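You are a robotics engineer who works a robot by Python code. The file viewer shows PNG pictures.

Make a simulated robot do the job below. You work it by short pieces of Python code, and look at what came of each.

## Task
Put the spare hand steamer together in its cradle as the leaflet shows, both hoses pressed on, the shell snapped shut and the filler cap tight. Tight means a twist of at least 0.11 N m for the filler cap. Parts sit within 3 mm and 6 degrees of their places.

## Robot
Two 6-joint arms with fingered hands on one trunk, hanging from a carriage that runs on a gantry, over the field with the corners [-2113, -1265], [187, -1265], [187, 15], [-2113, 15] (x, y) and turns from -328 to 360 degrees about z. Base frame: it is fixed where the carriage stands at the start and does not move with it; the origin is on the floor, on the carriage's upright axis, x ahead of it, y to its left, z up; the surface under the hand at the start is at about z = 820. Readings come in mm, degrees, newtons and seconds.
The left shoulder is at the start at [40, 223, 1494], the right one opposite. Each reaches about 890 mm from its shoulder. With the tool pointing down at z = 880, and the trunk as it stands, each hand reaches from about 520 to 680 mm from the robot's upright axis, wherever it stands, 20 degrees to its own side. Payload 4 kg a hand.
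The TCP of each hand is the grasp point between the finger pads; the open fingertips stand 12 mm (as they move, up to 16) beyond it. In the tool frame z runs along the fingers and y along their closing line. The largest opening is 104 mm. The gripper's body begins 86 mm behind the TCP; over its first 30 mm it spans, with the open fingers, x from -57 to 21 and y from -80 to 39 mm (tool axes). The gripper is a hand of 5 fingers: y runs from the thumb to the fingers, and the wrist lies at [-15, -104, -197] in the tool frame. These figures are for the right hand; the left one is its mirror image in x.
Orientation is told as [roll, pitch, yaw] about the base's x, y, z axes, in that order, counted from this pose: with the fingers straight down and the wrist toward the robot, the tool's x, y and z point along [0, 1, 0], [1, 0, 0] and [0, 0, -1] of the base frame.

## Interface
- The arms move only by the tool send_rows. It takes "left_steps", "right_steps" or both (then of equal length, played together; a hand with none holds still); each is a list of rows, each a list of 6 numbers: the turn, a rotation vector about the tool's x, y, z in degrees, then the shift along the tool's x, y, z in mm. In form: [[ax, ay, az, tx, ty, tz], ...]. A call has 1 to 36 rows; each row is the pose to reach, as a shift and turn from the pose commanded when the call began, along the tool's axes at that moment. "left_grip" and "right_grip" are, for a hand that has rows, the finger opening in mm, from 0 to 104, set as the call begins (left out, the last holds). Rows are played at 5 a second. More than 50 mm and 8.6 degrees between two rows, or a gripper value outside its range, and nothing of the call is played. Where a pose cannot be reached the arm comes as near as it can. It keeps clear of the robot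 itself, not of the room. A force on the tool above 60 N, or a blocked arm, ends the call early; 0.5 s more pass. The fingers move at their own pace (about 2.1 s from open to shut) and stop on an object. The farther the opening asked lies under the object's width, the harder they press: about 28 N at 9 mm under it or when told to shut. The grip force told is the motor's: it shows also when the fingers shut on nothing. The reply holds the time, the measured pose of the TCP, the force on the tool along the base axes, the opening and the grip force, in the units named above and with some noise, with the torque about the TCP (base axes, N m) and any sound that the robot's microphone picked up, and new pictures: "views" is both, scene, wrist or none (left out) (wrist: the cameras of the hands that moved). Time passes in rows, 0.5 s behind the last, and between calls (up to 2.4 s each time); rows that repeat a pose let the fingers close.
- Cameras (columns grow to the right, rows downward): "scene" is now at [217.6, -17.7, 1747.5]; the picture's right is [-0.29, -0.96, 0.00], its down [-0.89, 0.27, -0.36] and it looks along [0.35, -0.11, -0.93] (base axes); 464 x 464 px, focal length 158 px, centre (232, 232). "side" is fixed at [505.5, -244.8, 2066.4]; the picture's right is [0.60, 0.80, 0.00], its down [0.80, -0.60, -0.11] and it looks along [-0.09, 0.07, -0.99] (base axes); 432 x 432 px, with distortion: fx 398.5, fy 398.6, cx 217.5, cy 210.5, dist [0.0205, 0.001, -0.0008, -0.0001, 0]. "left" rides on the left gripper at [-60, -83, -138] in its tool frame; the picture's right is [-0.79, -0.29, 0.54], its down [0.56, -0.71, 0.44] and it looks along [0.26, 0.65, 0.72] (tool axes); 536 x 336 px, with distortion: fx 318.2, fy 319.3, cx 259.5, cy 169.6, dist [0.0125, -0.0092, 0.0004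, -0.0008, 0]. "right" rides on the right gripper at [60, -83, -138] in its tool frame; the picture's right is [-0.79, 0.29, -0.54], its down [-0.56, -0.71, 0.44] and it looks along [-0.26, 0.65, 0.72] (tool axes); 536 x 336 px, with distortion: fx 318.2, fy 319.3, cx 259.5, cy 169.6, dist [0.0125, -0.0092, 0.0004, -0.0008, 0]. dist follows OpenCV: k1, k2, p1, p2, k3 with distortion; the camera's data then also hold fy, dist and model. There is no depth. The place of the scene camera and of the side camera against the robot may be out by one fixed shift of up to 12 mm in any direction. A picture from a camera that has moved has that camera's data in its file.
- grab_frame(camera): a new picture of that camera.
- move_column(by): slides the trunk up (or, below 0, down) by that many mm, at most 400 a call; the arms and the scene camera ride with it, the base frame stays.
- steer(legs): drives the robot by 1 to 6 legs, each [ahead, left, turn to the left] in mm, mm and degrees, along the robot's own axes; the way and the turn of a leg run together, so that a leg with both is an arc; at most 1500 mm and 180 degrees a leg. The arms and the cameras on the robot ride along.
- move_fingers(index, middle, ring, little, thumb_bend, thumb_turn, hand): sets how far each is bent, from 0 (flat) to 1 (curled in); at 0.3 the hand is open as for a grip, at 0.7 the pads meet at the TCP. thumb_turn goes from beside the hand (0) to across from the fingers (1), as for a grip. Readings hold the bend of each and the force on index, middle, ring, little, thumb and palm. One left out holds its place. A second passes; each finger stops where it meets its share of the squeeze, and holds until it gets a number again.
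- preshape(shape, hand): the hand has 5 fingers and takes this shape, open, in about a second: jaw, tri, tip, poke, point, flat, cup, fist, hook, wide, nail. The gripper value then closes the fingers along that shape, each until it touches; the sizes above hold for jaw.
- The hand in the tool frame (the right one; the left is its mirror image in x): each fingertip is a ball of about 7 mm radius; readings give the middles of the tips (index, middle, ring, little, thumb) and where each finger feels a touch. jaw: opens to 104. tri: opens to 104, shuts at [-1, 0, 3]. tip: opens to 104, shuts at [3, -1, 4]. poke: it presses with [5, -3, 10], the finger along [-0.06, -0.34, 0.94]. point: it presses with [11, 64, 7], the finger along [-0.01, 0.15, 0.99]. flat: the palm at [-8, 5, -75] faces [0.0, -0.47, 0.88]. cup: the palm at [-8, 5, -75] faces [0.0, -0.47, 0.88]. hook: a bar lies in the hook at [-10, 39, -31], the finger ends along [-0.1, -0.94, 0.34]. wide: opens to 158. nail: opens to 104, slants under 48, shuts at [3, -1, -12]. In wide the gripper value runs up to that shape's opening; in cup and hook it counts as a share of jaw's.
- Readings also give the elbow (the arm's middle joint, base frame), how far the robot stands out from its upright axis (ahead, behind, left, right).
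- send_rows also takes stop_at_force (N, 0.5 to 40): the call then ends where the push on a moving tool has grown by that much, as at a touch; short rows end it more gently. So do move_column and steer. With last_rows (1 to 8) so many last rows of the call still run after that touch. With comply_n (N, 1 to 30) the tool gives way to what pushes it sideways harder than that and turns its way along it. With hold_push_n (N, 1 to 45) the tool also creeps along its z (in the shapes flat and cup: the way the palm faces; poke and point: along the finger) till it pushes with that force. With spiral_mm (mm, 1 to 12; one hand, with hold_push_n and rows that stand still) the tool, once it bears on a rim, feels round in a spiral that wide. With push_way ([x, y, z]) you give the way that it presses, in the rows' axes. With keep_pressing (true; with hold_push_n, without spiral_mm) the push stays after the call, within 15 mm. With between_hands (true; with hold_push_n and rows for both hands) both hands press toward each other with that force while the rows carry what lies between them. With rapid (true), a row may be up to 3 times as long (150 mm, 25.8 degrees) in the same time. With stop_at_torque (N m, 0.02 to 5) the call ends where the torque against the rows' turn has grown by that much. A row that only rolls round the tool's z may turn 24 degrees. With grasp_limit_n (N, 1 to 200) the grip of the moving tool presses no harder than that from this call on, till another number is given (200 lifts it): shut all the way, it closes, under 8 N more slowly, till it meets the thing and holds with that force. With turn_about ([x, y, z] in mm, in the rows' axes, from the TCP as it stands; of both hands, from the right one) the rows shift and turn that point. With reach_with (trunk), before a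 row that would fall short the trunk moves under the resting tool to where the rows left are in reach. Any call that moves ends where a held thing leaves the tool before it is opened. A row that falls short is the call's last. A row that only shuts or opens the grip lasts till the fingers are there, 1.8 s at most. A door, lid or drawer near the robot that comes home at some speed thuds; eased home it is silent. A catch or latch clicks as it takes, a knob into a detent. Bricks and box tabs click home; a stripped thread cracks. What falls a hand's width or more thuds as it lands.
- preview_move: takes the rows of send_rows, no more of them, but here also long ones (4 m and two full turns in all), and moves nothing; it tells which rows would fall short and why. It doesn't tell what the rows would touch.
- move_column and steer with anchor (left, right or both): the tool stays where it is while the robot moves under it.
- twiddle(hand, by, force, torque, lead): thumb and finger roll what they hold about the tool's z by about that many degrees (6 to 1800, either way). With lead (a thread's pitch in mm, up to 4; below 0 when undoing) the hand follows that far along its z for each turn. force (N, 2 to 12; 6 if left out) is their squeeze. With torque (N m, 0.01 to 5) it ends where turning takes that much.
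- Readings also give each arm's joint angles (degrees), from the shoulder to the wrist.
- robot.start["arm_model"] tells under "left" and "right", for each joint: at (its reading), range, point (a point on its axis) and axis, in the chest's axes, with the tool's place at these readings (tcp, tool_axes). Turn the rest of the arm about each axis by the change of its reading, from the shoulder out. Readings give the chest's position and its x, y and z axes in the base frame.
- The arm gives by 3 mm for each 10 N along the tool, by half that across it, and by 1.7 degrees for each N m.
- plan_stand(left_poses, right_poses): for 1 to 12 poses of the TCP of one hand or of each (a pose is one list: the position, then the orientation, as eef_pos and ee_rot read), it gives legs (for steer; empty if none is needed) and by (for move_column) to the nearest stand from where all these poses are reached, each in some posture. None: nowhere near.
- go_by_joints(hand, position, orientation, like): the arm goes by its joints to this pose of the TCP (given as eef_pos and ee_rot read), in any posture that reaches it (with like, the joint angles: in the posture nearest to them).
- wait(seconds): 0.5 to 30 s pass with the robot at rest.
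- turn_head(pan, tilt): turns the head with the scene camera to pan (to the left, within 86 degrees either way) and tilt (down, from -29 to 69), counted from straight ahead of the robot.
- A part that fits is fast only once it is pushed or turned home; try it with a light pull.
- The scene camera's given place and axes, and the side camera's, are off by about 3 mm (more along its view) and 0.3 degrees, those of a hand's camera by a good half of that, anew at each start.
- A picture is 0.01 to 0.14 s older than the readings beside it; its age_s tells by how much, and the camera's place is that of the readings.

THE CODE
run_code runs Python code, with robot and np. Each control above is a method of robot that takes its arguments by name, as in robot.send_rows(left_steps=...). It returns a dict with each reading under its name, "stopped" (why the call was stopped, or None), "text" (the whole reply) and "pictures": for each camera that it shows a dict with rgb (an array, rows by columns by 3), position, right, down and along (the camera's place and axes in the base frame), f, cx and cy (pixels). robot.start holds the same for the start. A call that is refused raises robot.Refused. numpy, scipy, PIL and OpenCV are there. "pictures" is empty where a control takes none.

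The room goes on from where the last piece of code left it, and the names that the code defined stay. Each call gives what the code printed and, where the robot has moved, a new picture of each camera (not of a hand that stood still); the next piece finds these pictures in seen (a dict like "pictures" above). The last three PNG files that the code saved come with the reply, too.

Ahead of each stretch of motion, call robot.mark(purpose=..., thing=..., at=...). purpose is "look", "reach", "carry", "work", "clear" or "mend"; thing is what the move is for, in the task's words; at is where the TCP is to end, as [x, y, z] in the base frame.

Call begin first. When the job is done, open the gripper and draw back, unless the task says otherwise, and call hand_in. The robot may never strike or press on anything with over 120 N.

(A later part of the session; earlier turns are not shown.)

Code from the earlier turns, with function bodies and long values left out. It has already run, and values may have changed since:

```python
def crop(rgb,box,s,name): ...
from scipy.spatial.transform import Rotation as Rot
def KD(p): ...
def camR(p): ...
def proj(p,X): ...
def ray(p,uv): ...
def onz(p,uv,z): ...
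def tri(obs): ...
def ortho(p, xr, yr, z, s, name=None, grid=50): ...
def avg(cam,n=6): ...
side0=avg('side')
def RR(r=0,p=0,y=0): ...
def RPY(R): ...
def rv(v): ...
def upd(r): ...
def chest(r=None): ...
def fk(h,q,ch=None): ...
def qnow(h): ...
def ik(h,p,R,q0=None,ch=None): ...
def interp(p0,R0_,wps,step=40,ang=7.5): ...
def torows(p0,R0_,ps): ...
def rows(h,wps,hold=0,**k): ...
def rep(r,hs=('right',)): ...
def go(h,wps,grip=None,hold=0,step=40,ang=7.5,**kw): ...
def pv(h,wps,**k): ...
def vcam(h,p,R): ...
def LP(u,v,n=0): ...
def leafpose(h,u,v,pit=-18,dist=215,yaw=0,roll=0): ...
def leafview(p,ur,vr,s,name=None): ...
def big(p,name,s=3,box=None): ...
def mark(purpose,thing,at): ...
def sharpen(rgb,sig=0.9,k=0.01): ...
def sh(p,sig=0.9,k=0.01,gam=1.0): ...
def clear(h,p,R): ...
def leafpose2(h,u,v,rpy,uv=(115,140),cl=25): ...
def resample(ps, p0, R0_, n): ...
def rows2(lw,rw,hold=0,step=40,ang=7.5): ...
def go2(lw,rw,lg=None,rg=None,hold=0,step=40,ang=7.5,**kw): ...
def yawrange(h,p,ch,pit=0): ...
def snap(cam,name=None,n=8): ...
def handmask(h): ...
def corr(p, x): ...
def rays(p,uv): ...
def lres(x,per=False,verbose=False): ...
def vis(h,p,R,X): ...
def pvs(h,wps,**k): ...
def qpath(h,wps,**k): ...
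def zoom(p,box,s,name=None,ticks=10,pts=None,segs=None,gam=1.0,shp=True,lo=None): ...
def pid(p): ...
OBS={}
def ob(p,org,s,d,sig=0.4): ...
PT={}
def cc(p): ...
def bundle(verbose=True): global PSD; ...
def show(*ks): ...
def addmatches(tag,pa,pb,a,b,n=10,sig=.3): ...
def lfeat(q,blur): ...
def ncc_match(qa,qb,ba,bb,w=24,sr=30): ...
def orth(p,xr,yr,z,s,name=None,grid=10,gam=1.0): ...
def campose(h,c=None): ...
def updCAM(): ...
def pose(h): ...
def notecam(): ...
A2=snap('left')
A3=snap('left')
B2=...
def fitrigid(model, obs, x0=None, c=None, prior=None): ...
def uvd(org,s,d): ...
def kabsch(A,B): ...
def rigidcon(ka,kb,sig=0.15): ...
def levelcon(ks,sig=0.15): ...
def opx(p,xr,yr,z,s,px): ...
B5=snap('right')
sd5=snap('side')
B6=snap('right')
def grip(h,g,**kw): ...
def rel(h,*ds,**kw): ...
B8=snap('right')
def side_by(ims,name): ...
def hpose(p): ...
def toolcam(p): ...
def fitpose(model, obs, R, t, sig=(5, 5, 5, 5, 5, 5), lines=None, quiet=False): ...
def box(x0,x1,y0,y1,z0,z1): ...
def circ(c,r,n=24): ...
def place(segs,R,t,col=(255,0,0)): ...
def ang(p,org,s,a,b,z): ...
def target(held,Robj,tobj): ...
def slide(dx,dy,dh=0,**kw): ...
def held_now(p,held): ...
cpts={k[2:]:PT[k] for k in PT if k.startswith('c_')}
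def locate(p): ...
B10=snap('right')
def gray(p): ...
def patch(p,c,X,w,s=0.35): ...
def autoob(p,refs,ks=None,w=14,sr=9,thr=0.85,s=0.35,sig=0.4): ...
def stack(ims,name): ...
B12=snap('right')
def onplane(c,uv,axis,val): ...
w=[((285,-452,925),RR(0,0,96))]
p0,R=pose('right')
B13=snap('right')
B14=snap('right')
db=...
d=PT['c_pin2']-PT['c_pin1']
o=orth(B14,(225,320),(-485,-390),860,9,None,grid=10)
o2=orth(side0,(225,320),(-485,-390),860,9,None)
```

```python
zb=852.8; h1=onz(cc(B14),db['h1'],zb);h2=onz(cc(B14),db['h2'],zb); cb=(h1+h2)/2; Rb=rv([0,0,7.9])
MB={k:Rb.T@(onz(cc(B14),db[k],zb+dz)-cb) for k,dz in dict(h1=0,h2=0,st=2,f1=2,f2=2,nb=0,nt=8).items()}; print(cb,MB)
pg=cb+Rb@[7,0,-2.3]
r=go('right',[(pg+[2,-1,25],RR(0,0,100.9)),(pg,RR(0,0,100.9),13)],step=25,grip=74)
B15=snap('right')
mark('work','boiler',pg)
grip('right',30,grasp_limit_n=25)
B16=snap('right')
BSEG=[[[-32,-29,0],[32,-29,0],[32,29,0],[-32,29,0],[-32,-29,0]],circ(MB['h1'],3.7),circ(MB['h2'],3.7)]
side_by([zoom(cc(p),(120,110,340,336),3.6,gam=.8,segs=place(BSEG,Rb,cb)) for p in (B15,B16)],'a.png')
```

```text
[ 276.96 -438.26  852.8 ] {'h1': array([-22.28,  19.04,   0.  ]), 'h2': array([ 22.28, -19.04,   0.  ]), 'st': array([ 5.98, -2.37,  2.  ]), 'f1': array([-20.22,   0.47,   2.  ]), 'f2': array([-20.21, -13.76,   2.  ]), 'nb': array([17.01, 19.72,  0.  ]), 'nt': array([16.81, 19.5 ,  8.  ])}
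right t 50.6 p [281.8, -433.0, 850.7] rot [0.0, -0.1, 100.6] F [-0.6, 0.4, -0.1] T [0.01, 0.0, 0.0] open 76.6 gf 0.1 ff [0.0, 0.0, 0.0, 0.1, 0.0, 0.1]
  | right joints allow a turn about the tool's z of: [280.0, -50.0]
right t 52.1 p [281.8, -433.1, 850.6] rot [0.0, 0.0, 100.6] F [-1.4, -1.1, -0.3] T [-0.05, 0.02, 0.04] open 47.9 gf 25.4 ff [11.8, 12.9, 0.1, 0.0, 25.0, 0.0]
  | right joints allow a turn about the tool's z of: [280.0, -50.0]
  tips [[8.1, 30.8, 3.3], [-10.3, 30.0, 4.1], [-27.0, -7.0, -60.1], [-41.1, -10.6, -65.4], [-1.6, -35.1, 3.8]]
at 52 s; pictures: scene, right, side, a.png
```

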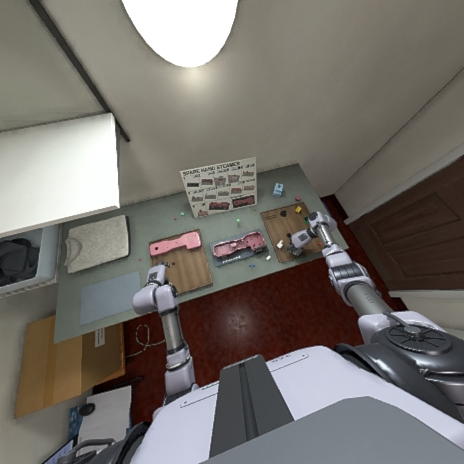

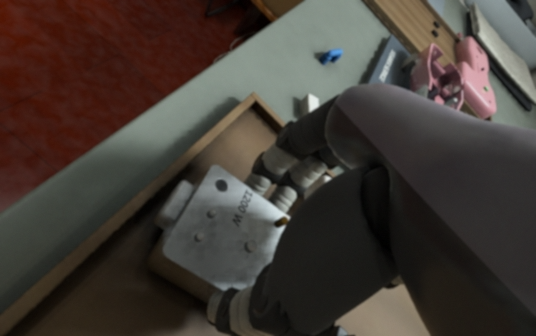

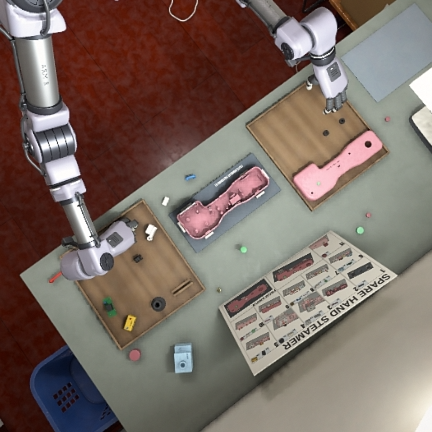

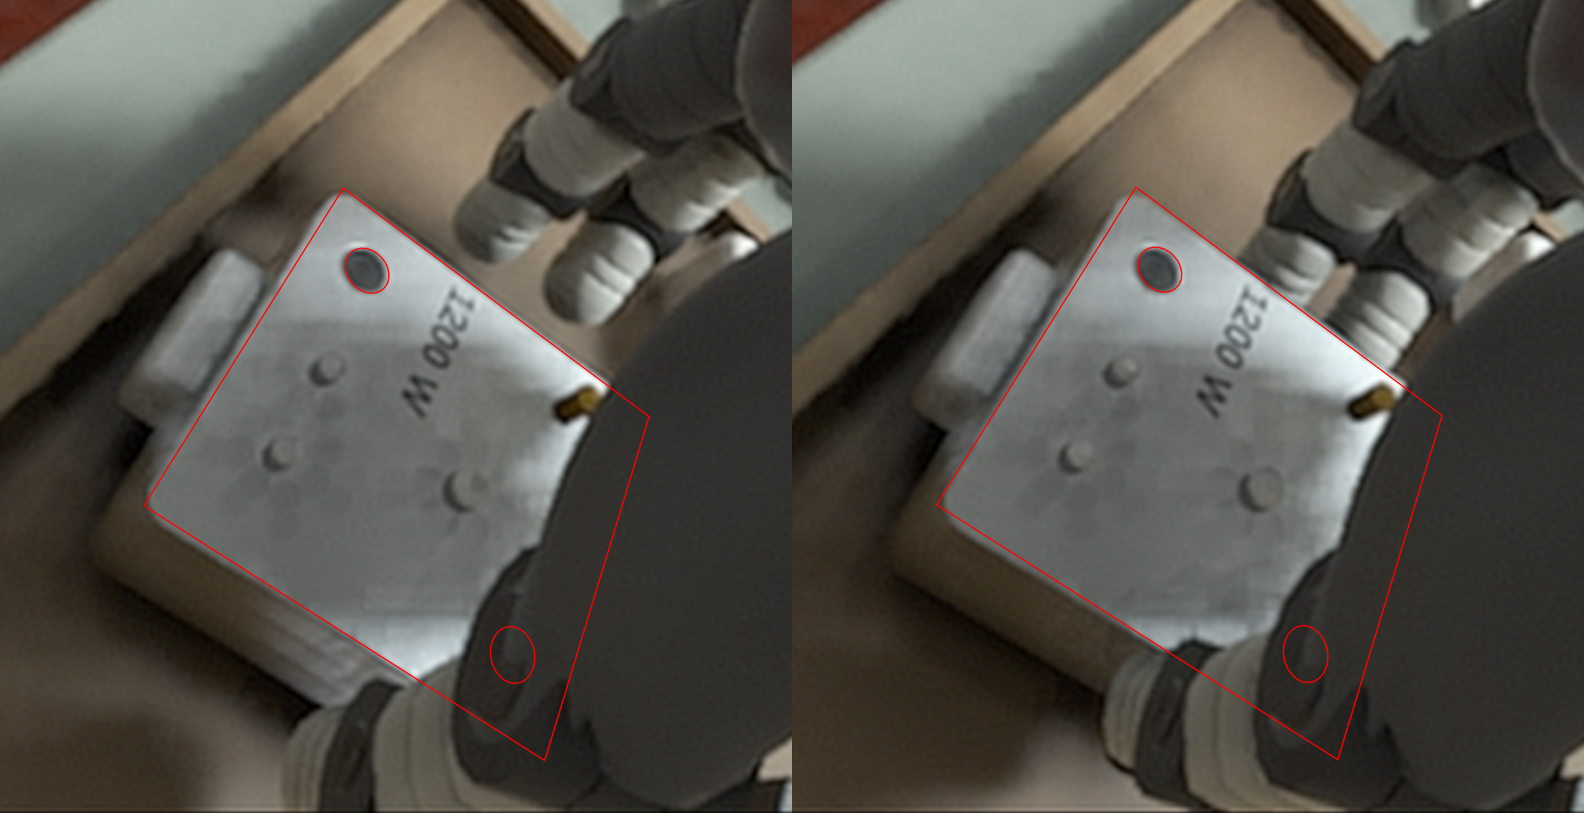

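```python
CMD={}
def base(h):
    return CMD[h] if h in CMD else pose(h)
def go(h,wps,grip=None,hold=0,step=40,ang=7.5,frm=None,**kw):
    p0,Rr=frm or base(h); rw=torows(p0,Rr,interp(p0,Rr,wps,step,ang)); rw+=[rw[-1]]*hold
    a={h+'_steps':rw}
    if grip is not None: a[h+'_grip']=float(grip)
    r=upd(robot.send_rows(**a,**kw)); rep(r,(h,)); CMD.pop(h,None)
    if not r['stopped'] and 'out of reach' not in r['text'] and not any(k in kw for k in ('comply_n','hold_push_n','reach_with')):
        pm,Rm=pose(h); pt,Rt=np.array(wps[-1][0],float),wps[-1][1]
        CMD[h]=(pt+0.3*(pm-pt),Rot.from_matrix([Rt,Rt,Rm]).mean().as_matrix())
    return r
def rel(h,*ds,**kw):
    p0,R=base(h); return go(h,[(p0+np.array(d[:3],float),(rv(d[3:6])@R if len(d)>=6 else R)) for d in ds],**kw)
_slide=slide
def slide(*a,**k):
    off={h:(CMD[h][0]-pose(h)[0]) for h in CMD}; r=_slide(*a,**k)
    for h in off: CMD[h]=(pose(h)[0]+off[h]*(0.7 if len(a)<3 else 0),pose(h)[1])
    return r
def rep(r,hs=('right',)):
    if r.get('stopped'): print('STOPPED:',r['stopped'][:110])
    for h in hs:
        print(h,'t',r['time_s'],'p',r[h+'_eef_pos'],'rot',r[h+'_ee_rot'],'F',r[h+'_contact_force'],'T',r[h+'_torque'],'open',r[h+'_opening'],'gf',r[h+'_grasp_force'],'ff',r[h+'_finger forces'])
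    known=('time_s','left_','right_','trunk travel','robot x','stands out','chest','head pan','left joints allow','right joints allow','stopped in')
    ex=[l for l in r['text'].split('\n') if not l.startswith(known)]
    if ex: print('  |',' / '.join(ex))
t16,R16=hpose(B16); BH=(R16.T@Rb,R16.T@(cb+[0.3,0,0]-t16))
pc=(PT['c_pin1']+PT['c_pin2'])/2
pt,Rt=target(BH,np.eye(3),[pc[0],pc[1],928]); print(pt,RPY(Rt))
mark('carry','boiler',[pt[0],pt[1],880])
p0,R=pose('right')
r=rel('right',(0,0,25),step=13)
if not r['stopped']:
    r=go('right',[((305,-400,915),RR(0,0,99)),((355,-310,930),RR(0,0,96)),(pt,Rt)],step=35)
    B17=snap('right'); Rn,tn=held_now(B17,BH)
    zoom(cc(B17),(60,20,340,336),5,'a.png',gam=.8,pts=cpts,segs=place(BSEG,Rn,tn))
```

```text
[ 388.3  -228.61  928.08] [ 0.13 -0.08 92.72]
right t 53.0 p [282.4, -433.7, 875.6] rot [0.0, 0.0, 100.6] F [0.0, 0.0, -2.6] T [0.0, -0.05, -0.01] open 46.2 gf 25.1 ff [11.9, 13.0, 0.0, 0.0, 24.8, 0.0]
right t 55.0 p [388.6, -228.1, 926.7] rot [0.4, 0.0, 93.1] F [-0.2, 0.1, -2.0] T [0.02, 0.0, 0.03] open 46.2 gf 24.1 ff [11.7, 13.0, 0.0, 0.0, 24.8, 0.0]
at 55 s; pictures: scene, right, side, a.png
```

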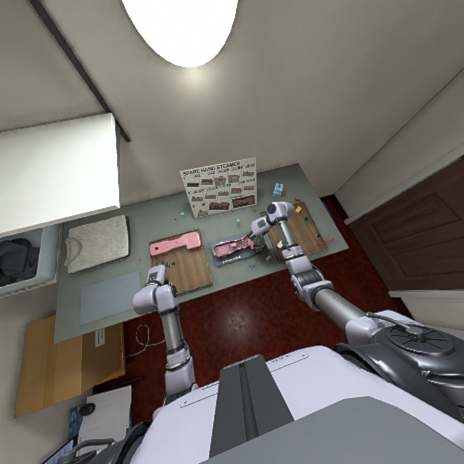

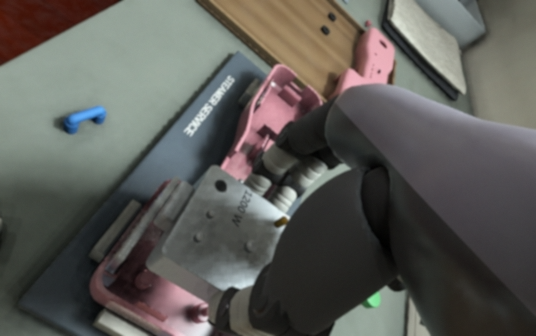

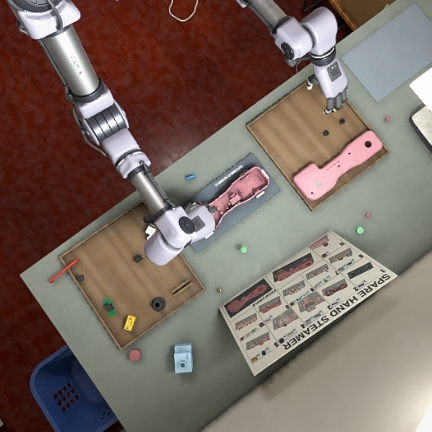

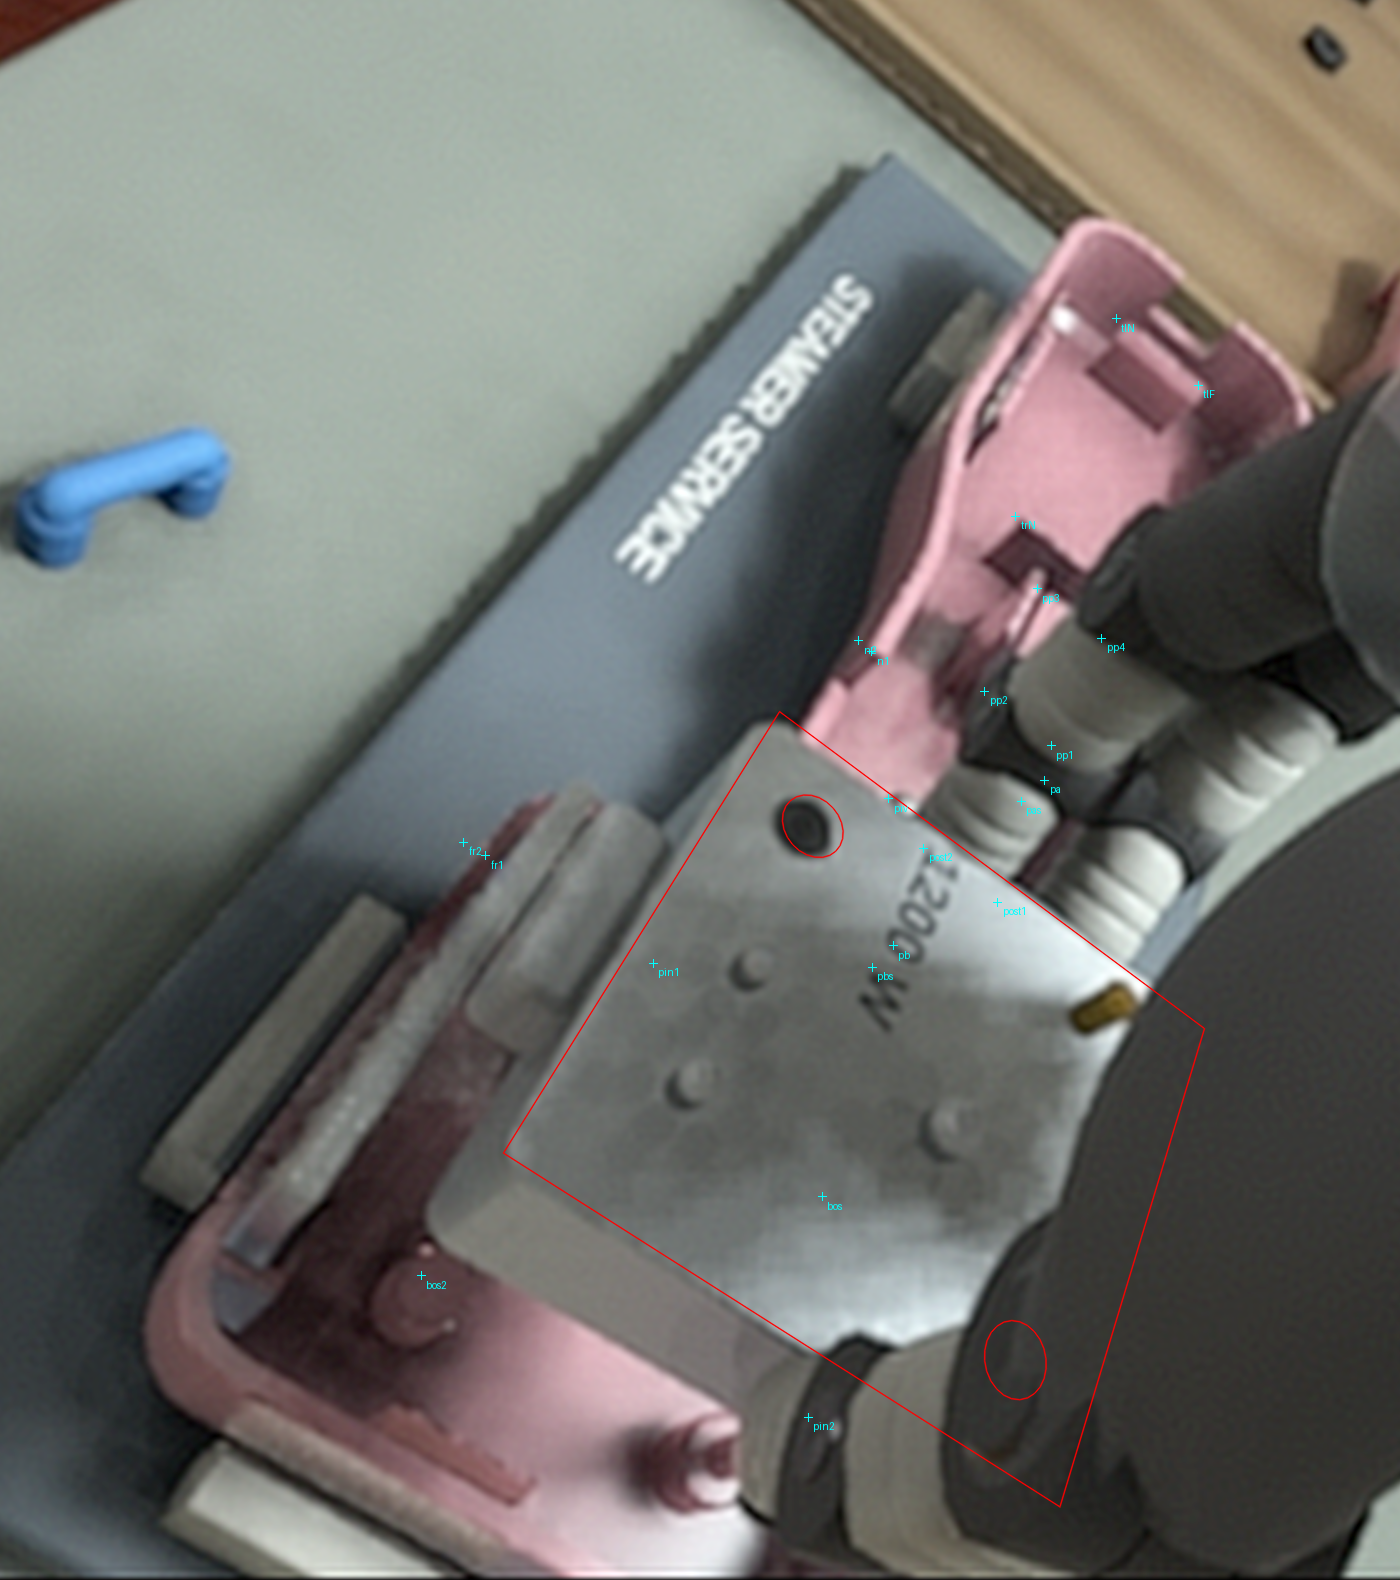

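```python
ob(B17,(60,20),5,dict(cr2=(890,155)),.5)
autoob(B17,[B5],ks=['c_tlN','c_tlF','c_trN','c_n2','c_n1'],thr=.8)
side_by([orth(B17,(335,420),(-285,-225),854.6,9),orth(B17,(325,410),(-285,-225),871.5,9),orth(B5,(325,410),(-285,-225),871.5,9)],'a.png')
d16=uvd((120,110),3.6,dict(h1=(366,268),f1=(330,371),f2=(283,456),st=(470,489),nb=(567,409),nt=(592,395)))
d17=uvd((60,20),5,dict(h1=(805,826),f1=(752,968),f2=(690,1085),st=(946,1133),nb=(1086,1021),nt=(1122,997)))
BH16=fitpose(MB,[(toolcam(B16),d16)],*BH,sig=(1,1,.5,.3,.3,2))
BH17=fitpose(MB,[(toolcam(B17),d17)],*BH16,sig=(.4,.4,1.5,1,2,1))
Rn,tn=held_now(B17,BH17); print(tn,Rot.from_matrix(Rn).as_rotvec(degrees=True),pc)
```

```text
matched ['c_tlN', 'c_tlF', 'c_trN', 'c_n2', 'c_n1']
located [-1.26 -0.69 -0.12  0.06 -0.07  0.01] rms 0.35
fit [ 0.44 -0.63 -0.29 -0.3  -0.01 -0.56] +- [0.18 0.27 0.43 0.32 0.28 0.26] res px [-0.3  0.9 -0.  -0.2  0.3 -0.2  0.  -0.4 -0.6  0.3  0.5 -0.1]
fit [ 0.14 -0.16  0.46 -1.17 -0.53  0.07] +- [0.19 0.3  0.5  0.69 0.68 0.3 ] res px [-0.1  0.4  0.3 -0.2 -0.3  0.1  0.5 -0.7 -0.4 -0.1  0.2  0.5]
[ 382.36 -231.63  928.71] [ 1.51 -0.06  0.87] [ 384.3  -230.71  884.24]
at 55 s; pictures: a.png
```

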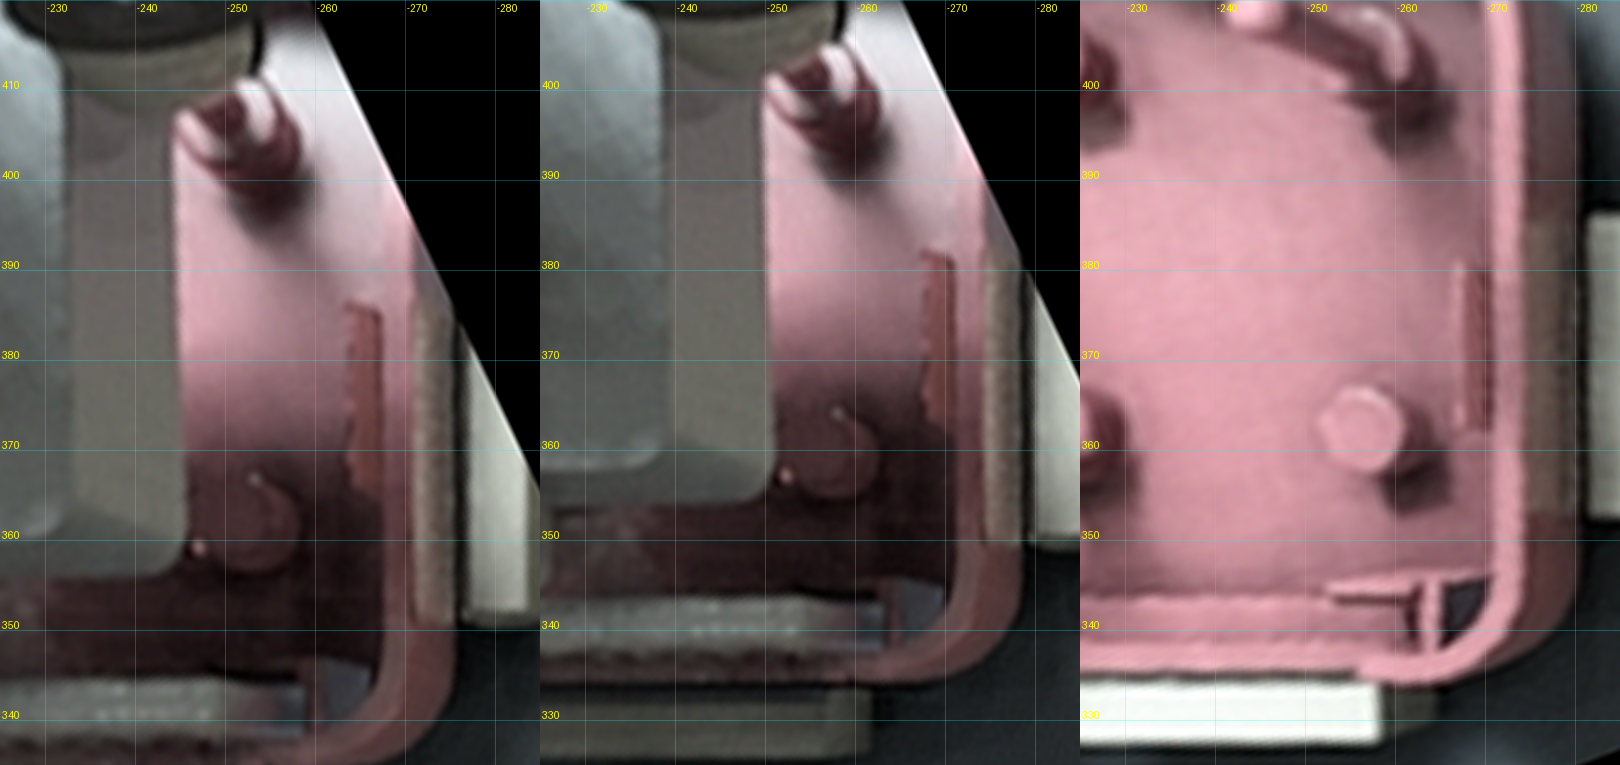

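```python
def correct(p,held,feat,goal,Rgoal=np.eye(3),frac=(1,1,1)):
    # shift and turn (base) that bring the held part's point feat to goal
    t,R=hpose(p); Rn,tn=held_now(p,held)
    w=Rot.from_matrix(Rgoal@Rn.T).as_rotvec(degrees=True)*frac
    X=tn+Rn@np.array(feat,float); d=np.array(goal,float)-(t+rv(w)@(X-t))
    print('part point',X.round(2),'turn',w.round(2),'shift',d.round(2)); return np.r_[d,w]
d=correct(B17,BH17,(0,0,-26.5),(384.3,-230.7,889),frac=(.7,.7,1))
r=rel('right',d,step=8)
B18=snap('right'); 
for k,px,z in [('c_bos2',(250,332),854.6)]: pass
PT['c_tabN']=np.array([361.5,-270.6,871.5]);PT['c_slotR']=np.array([344.5,-263.8,871.5]);PT['c_stop']=onz(cc(B17),np.array([60,20])+np.array([143,1180])/5,833)
for k in ['c_tabN','c_slotR','c_stop']: OBS[(pid(B17),k)]=(proj(cc(B17),PT[k]),.5)
autoob(B18,[B17],ks=['c_tlN','c_tlF','c_trN','c_n2','cr2','c_tabN','c_slotR'],thr=.8)
d=correct(B18,BH17,(0,0,-26.5),(384.3,-230.7,889),frac=(0,0,1))
```

```text
part point [ 382.38 -230.93  902.22] turn [-1.06  0.04 -0.87] shift [  1.97   0.65 -13.27]
right t 55.7 p [389.7, -228.2, 914.1] rot [0.3, 0.8, 92.0] F [0.3, -0.1, -1.8] T [0.02, -0.03, 0.0] open 45.7 gf 25.3 ff [12.8, 12.9, 0.0, 0.1, 25.7, 0.0]
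matched ['c_tlN', 'c_tlF', 'c_trN', 'c_n2', 'cr2', 'c_tabN', 'c_slotR']
located [-0.5  -0.53 -0.57  0.12 -0.1  -0.06] rms 0.52
part point [ 384.75 -231.76  887.85] turn [-0.    0.    0.13] shift [-0.46  1.07  1.15]
at 56 s; pictures: scene, right, side
```

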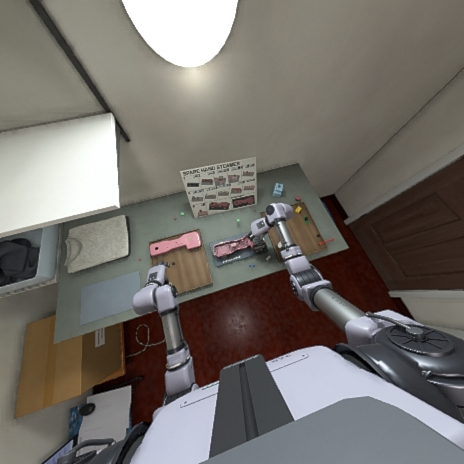

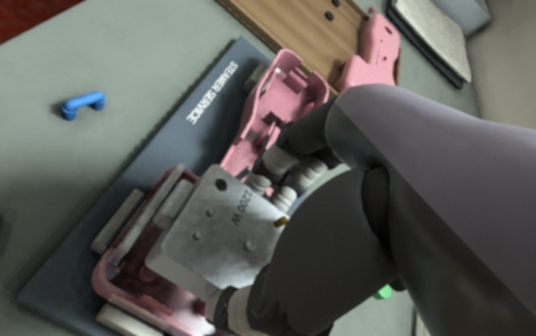

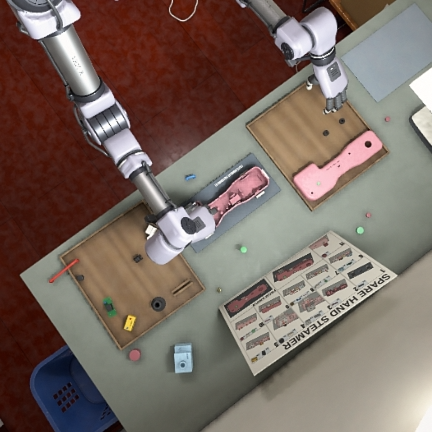

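```python
r=rel('right',(-0.4,0.9,-1),(-0.4,0.9,-36),step=4,stop_at_force=6,comply_n=2)
B19=snap('right'); autoob(B19,[B18,B17],ks=['c_tlN','c_tlF','c_trN','c_n2','cr2','c_tabN','c_slotR'],thr=.8)
Rn,tn=held_now(B19,BH17); print(tn)
zoom(cc(B19),(100,120,320,336),5,'a.png',gam=.7,segs=place(BSEG,Rn,tn))
```

```text
right t 58.2 p [388.8, -226.8, 878.5] rot [0.2, 0.8, 92.1] F [-1.1, 0.1, 2.3] T [0.08, -0.03, 0.04] open 45.3 gf 24.8 ff [12.4, 13.5, 0.1, 0.1, 25.9, 0.1]
matched ['c_tlN', 'c_tlF', 'c_trN', 'c_n2', 'cr2', 'c_tabN', 'c_slotR']
located [ 1.2   0.11 -0.02  0.08 -0.03 -0.21] rms 0.53
[ 385.23 -231.37  880.3 ]
at 58 s; pictures: scene, right, side, a.png
```

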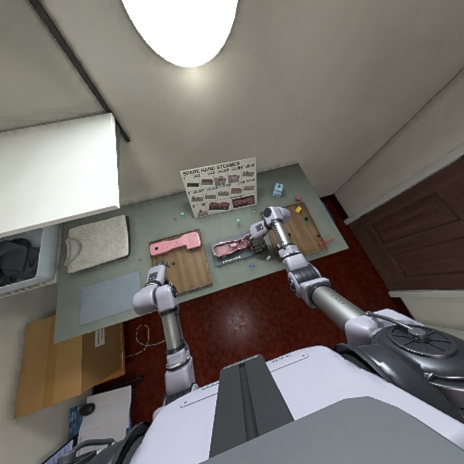

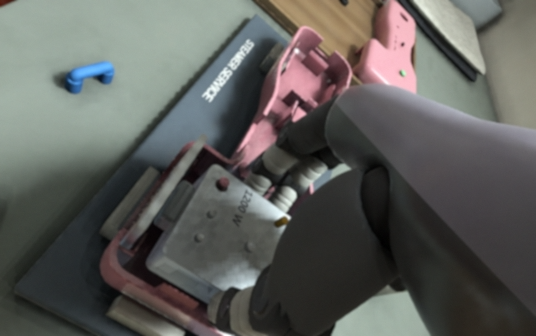

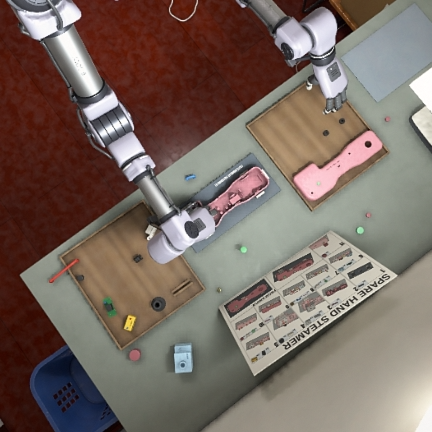

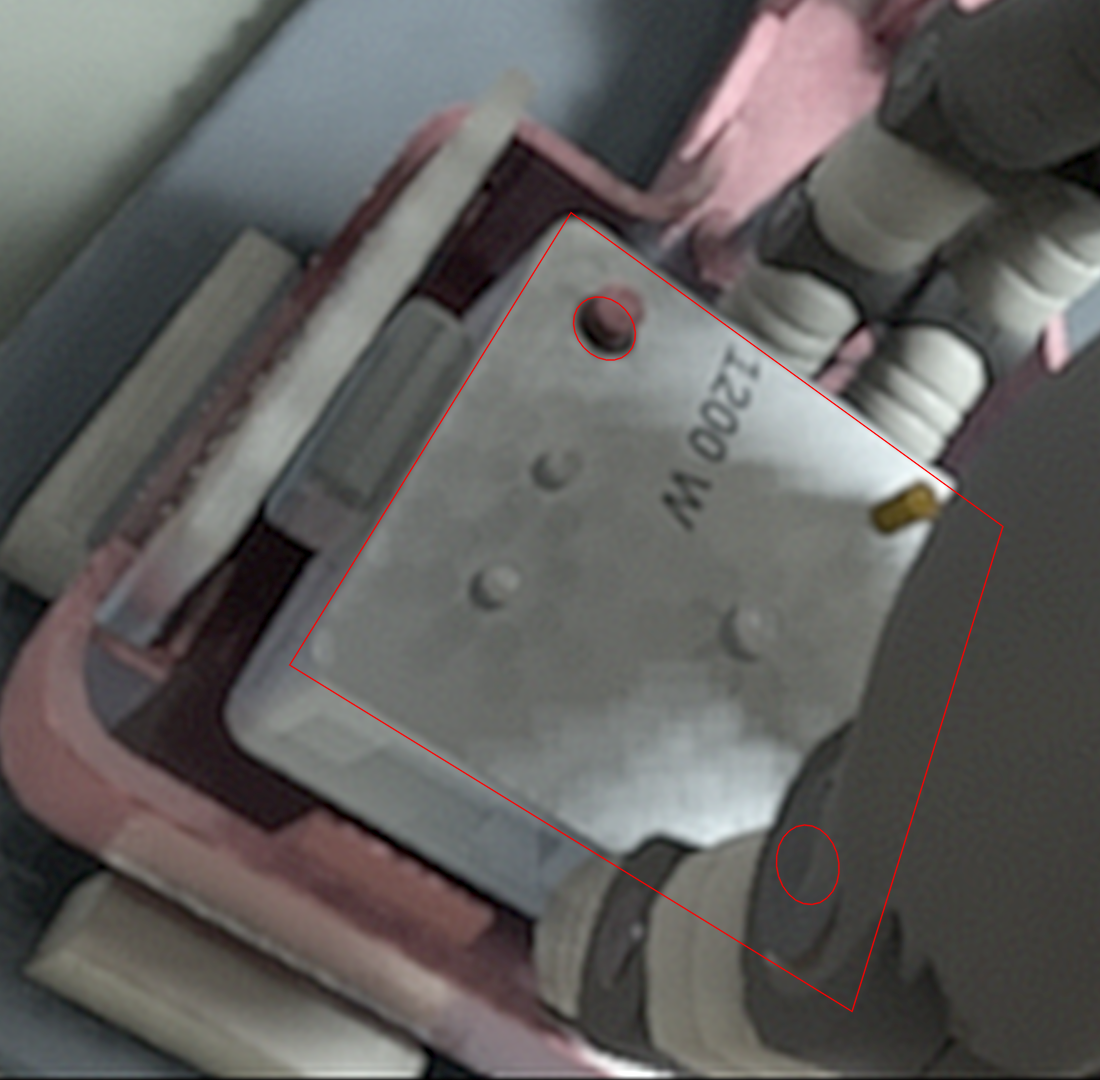

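```python
p0,R=pose('right'); mark('clear','boiler',p0+[0,0,40])
r=upd(robot.send_rows(right_steps=[[0,0,0,0,0,-1]],right_grip=62,grasp_limit_n=200)); rep(r)
r=rel('right',(0,0,18),(25,-25,45),step=22)
B20=snap('right')
mark('reach','fuse',[273,-272,832])
r=go('right',[((340,-275,915),RR(0,0,60)),((280,-285,872),RR(0,0,34))],grip=34); notecam()
B21=snap('right')
autoob(B20,[B19,B17],ks=['c_tlN','c_tlF','c_trN','c_n2','cr2','c_tabN','c_slotR'],thr=.8)
zoom(cc(B20),(60,100,300,336),4.5,'a.png',gam=.7,segs=place(BSEG,np.eye(3),np.array([384.3,-230.7,880.5])))
side_by([zoom(B21,(150,170,260,280),7,gam=1.3),zoom(B14,(230,80,290,140),10,gam=1.3),zoom(B2,(0,5,50,65),10,gam=1.3)],'b.png')
```

```text
right t 58.9 p [390.0, -227.9, 879.9] rot [0.2, 0.8, 92.0] F [0.3, 0.8, 0.3] T [0.04, -0.01, 0.01] open 53.8 gf 0.0 ff [0.8, 0.7, 0.1, 0.0, 9.9, 0.0]
right t 60.5 p [415.4, -253.0, 925.6] rot [0.3, 0.8, 92.0] F [0.6, 0.7, -0.2] T [0.03, -0.04, 0.0] open 63.8 gf 0.1 ff [0.1, 0.1, 0.0, 0.0, 0.0, 0.0]
right t 62.9 p [280.7, -283.4, 871.2] rot [0.1, 0.0, 33.7] F [0.4, 0.0, 0.3] T [0.0, -0.03, 0.0] open 32.9 gf 0.1 ff [0.0, 0.0, 0.0, 0.0, 0.0, 0.1]
matched ['c_tlN', 'c_tlF', 'c_trN', 'c_n2', 'cr2', 'c_tabN', 'c_slotR']
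located [ 0.28 -0.3  -0.07  0.13 -0.04 -0.11] rms 0.67
at 63 s; pictures: scene, right, side, a.png, b.png
```

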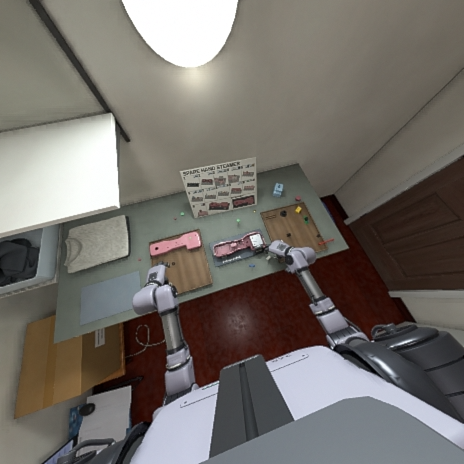

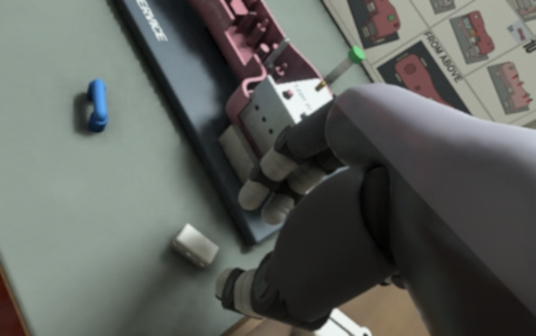

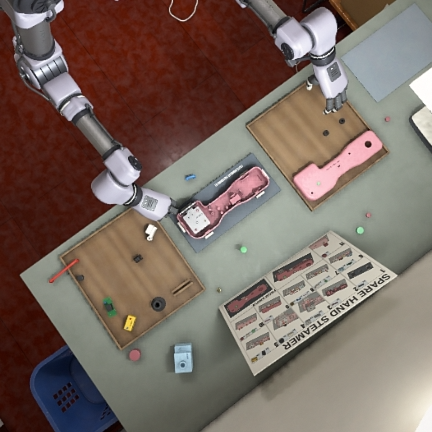

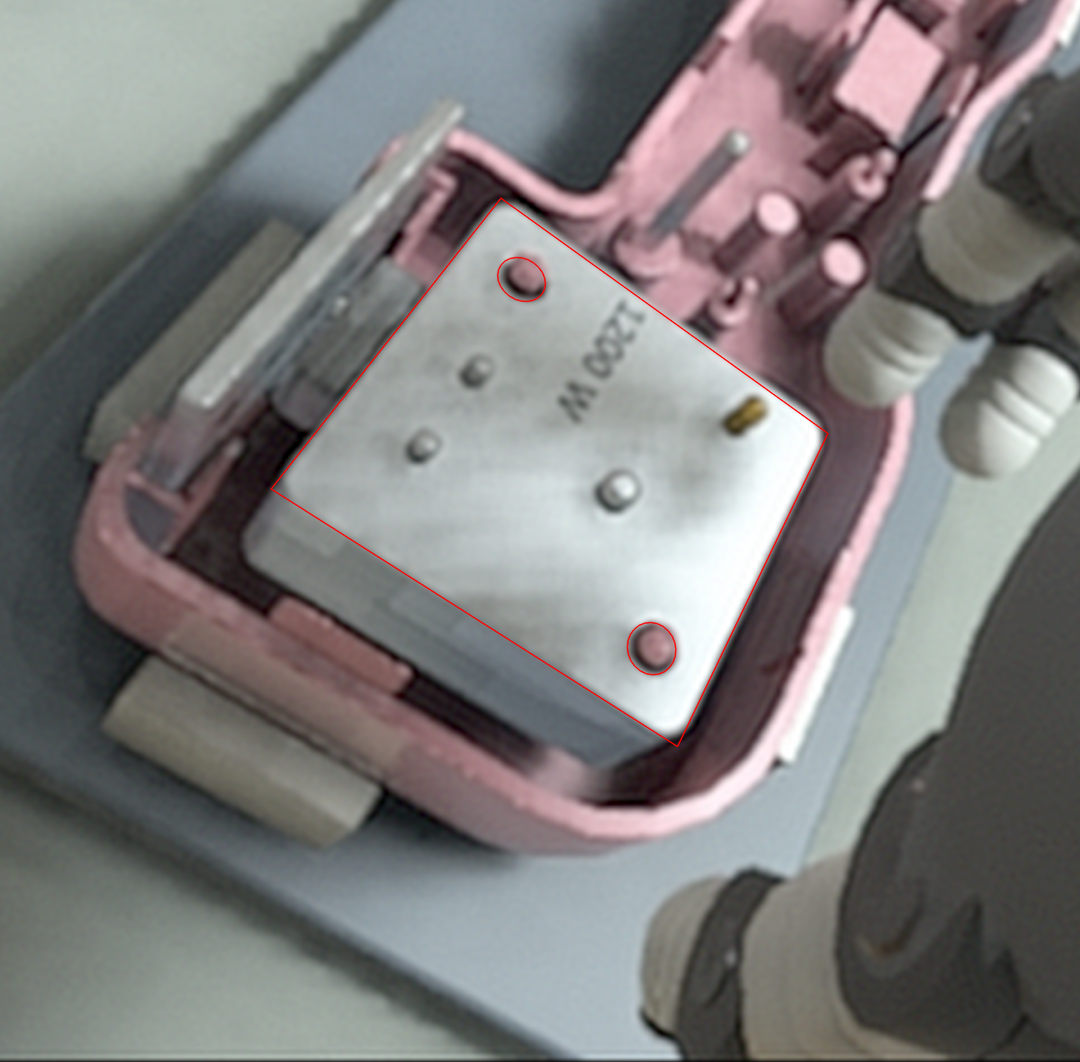

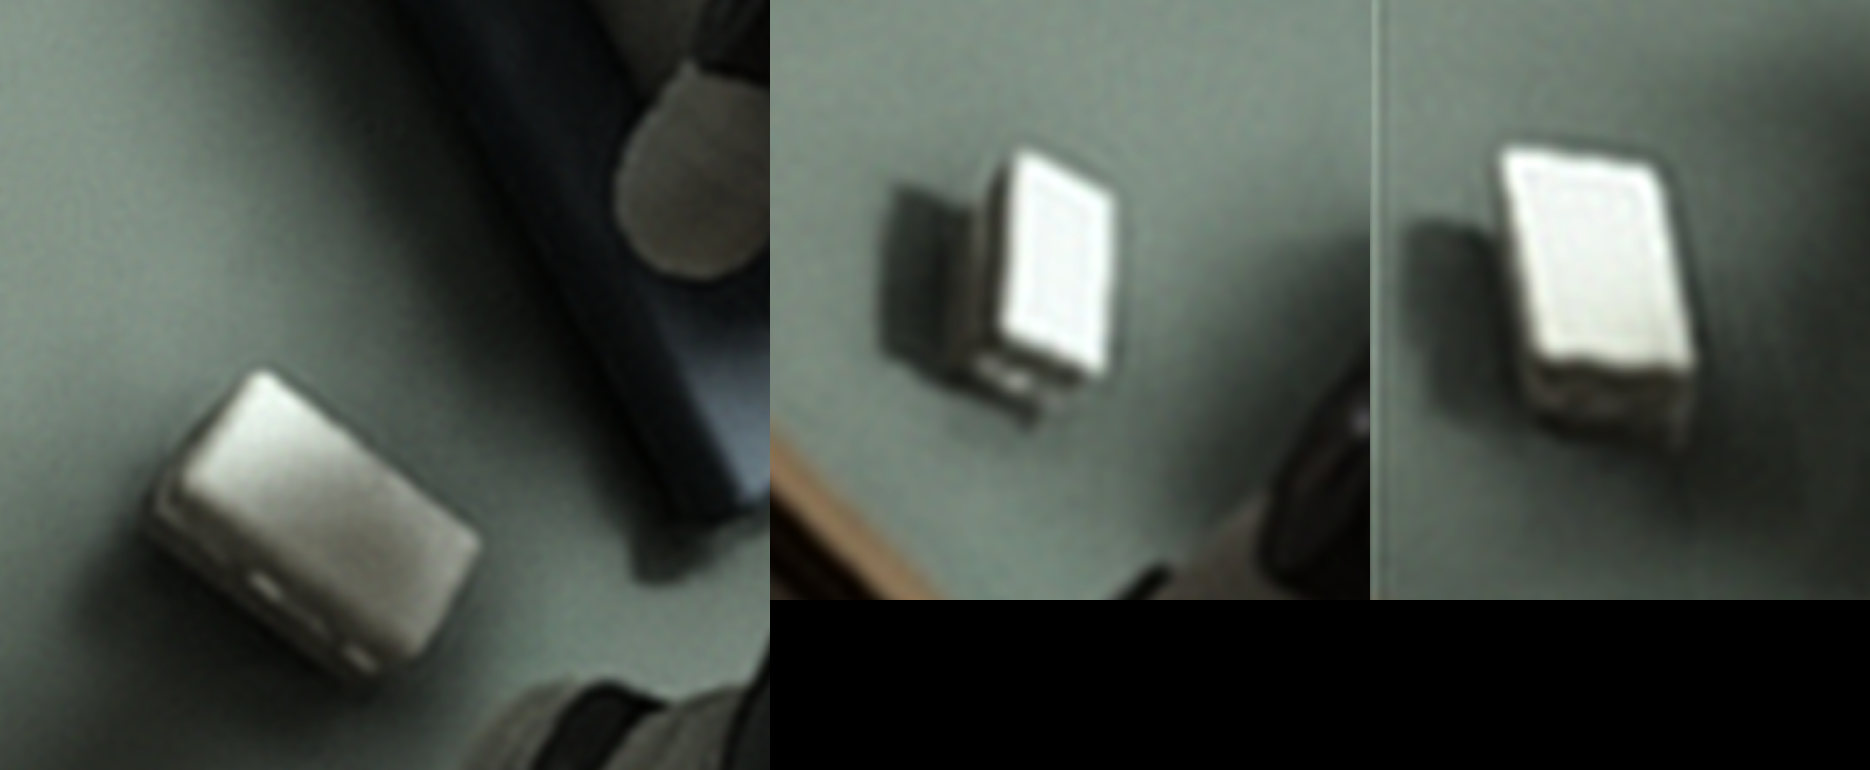

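```python
ob(B21,(150,170),7,dict(fu_FL=(262,365),fu_FR=(485,543),fu_NR=(408,667),fu_NL=(176,483),fu_bNR=(368,690)))
ob(B14,(230,80),10,dict(fu_NL=(248,147),fu_FL=(346,195),fu_NR=(230,330),fu_FR=(335,382),fu_bNR=(188,372)),.5)
ob(B2,(0,5),10,dict(fu_NL=(130,147),fu_FL=(288,166),fu_NR=(168,358),fu_FR=(326,372),fu_bNR=(160,410)),.5)
levelcon(['fu_FL','fu_FR','fu_NR','fu_NL'])
ob(B20,(60,100),4.5,dict(c_post1=(843,262),c_post2=(777,214),c_piv=(737,143),c_pin1=(527,272),c_pin2=(656,644),c_pas=(866,178),c_pbs=(729,307),c_pp2=(834,99),c_pp1=(897,141),c_pp3=(887,5),b_nt=(758,408),b_f1=(478,368),b_f2=(425,443),b_st=(621,488),b_plL=(452,104),b_plR=(196,404)))
for k in ['c_tabN','c_slotR','c_stop']:
    for key in [q for q in OBS if q[1]==k]: OBS.pop(key)
    PT.pop(k)
bundle(); show('fu_','c_pin','c_post','c_piv')
zoom(cc(B21),(200,20,370,170),8,'a.png',pts={k:PT[k] for k in PT if k.startswith(('c_','filt'))})
```

```text
left [ 0.6  -0.4   1.24 -0.08  0.05 -0.12] +- [0.75 0.74 0.84 0.1  0.09 0.07]
right [ 1.72 -1.73  0.1  -0.23  0.   -0.26] +- [0.75 0.67 0.8  0.08 0.06 0.07]
side [ 1.9  -6.56  0.15 -0.13 -0.03 -0.05] +- [3.16 2.89 1.68 0.14 0.15 0.06]
 pic 8 side [ 0.  0.  0. -0.  0.  0.] [('s_pin2', [0.5, -1.3])]
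 pic 27 right [ 0.65 -0.24  0.28  0.04 -0.04 -0.08] [('c_pp2', [0.2, -1.2])]
c_post1 [ 409.6 -155.6  865.3] [0.3 0.3 1.3]
c_post2 [ 393.8 -155.7  865.2] [0.3 0.3 1.3]
c_pin1 [ 362.7 -211.9  884.4] [0.3 0.3 1.3]
c_pin2 [ 407.  -250.   884.5] [0.3 0.3 1.3]
c_piv [ 377.2 -175.7  895.6] [0.3 0.3 1.3]
fu_FL [ 273.4 -257.7  834.6] [0.5 0.6 1.4]
fu_FR [ 285.  -280.7  834.5] [0.5 0.6 1.4]
fu_NR [ 273.3 -286.5  834.4] [0.4 0.6 1.4]
fu_NL [ 261.9 -263.6  834.6] [0.5 0.6 1.4]
fu_bNR [ 273.  -286.6  826.1] [0.5 0.6 1.4]
at 63 s; pictures: a.png
```

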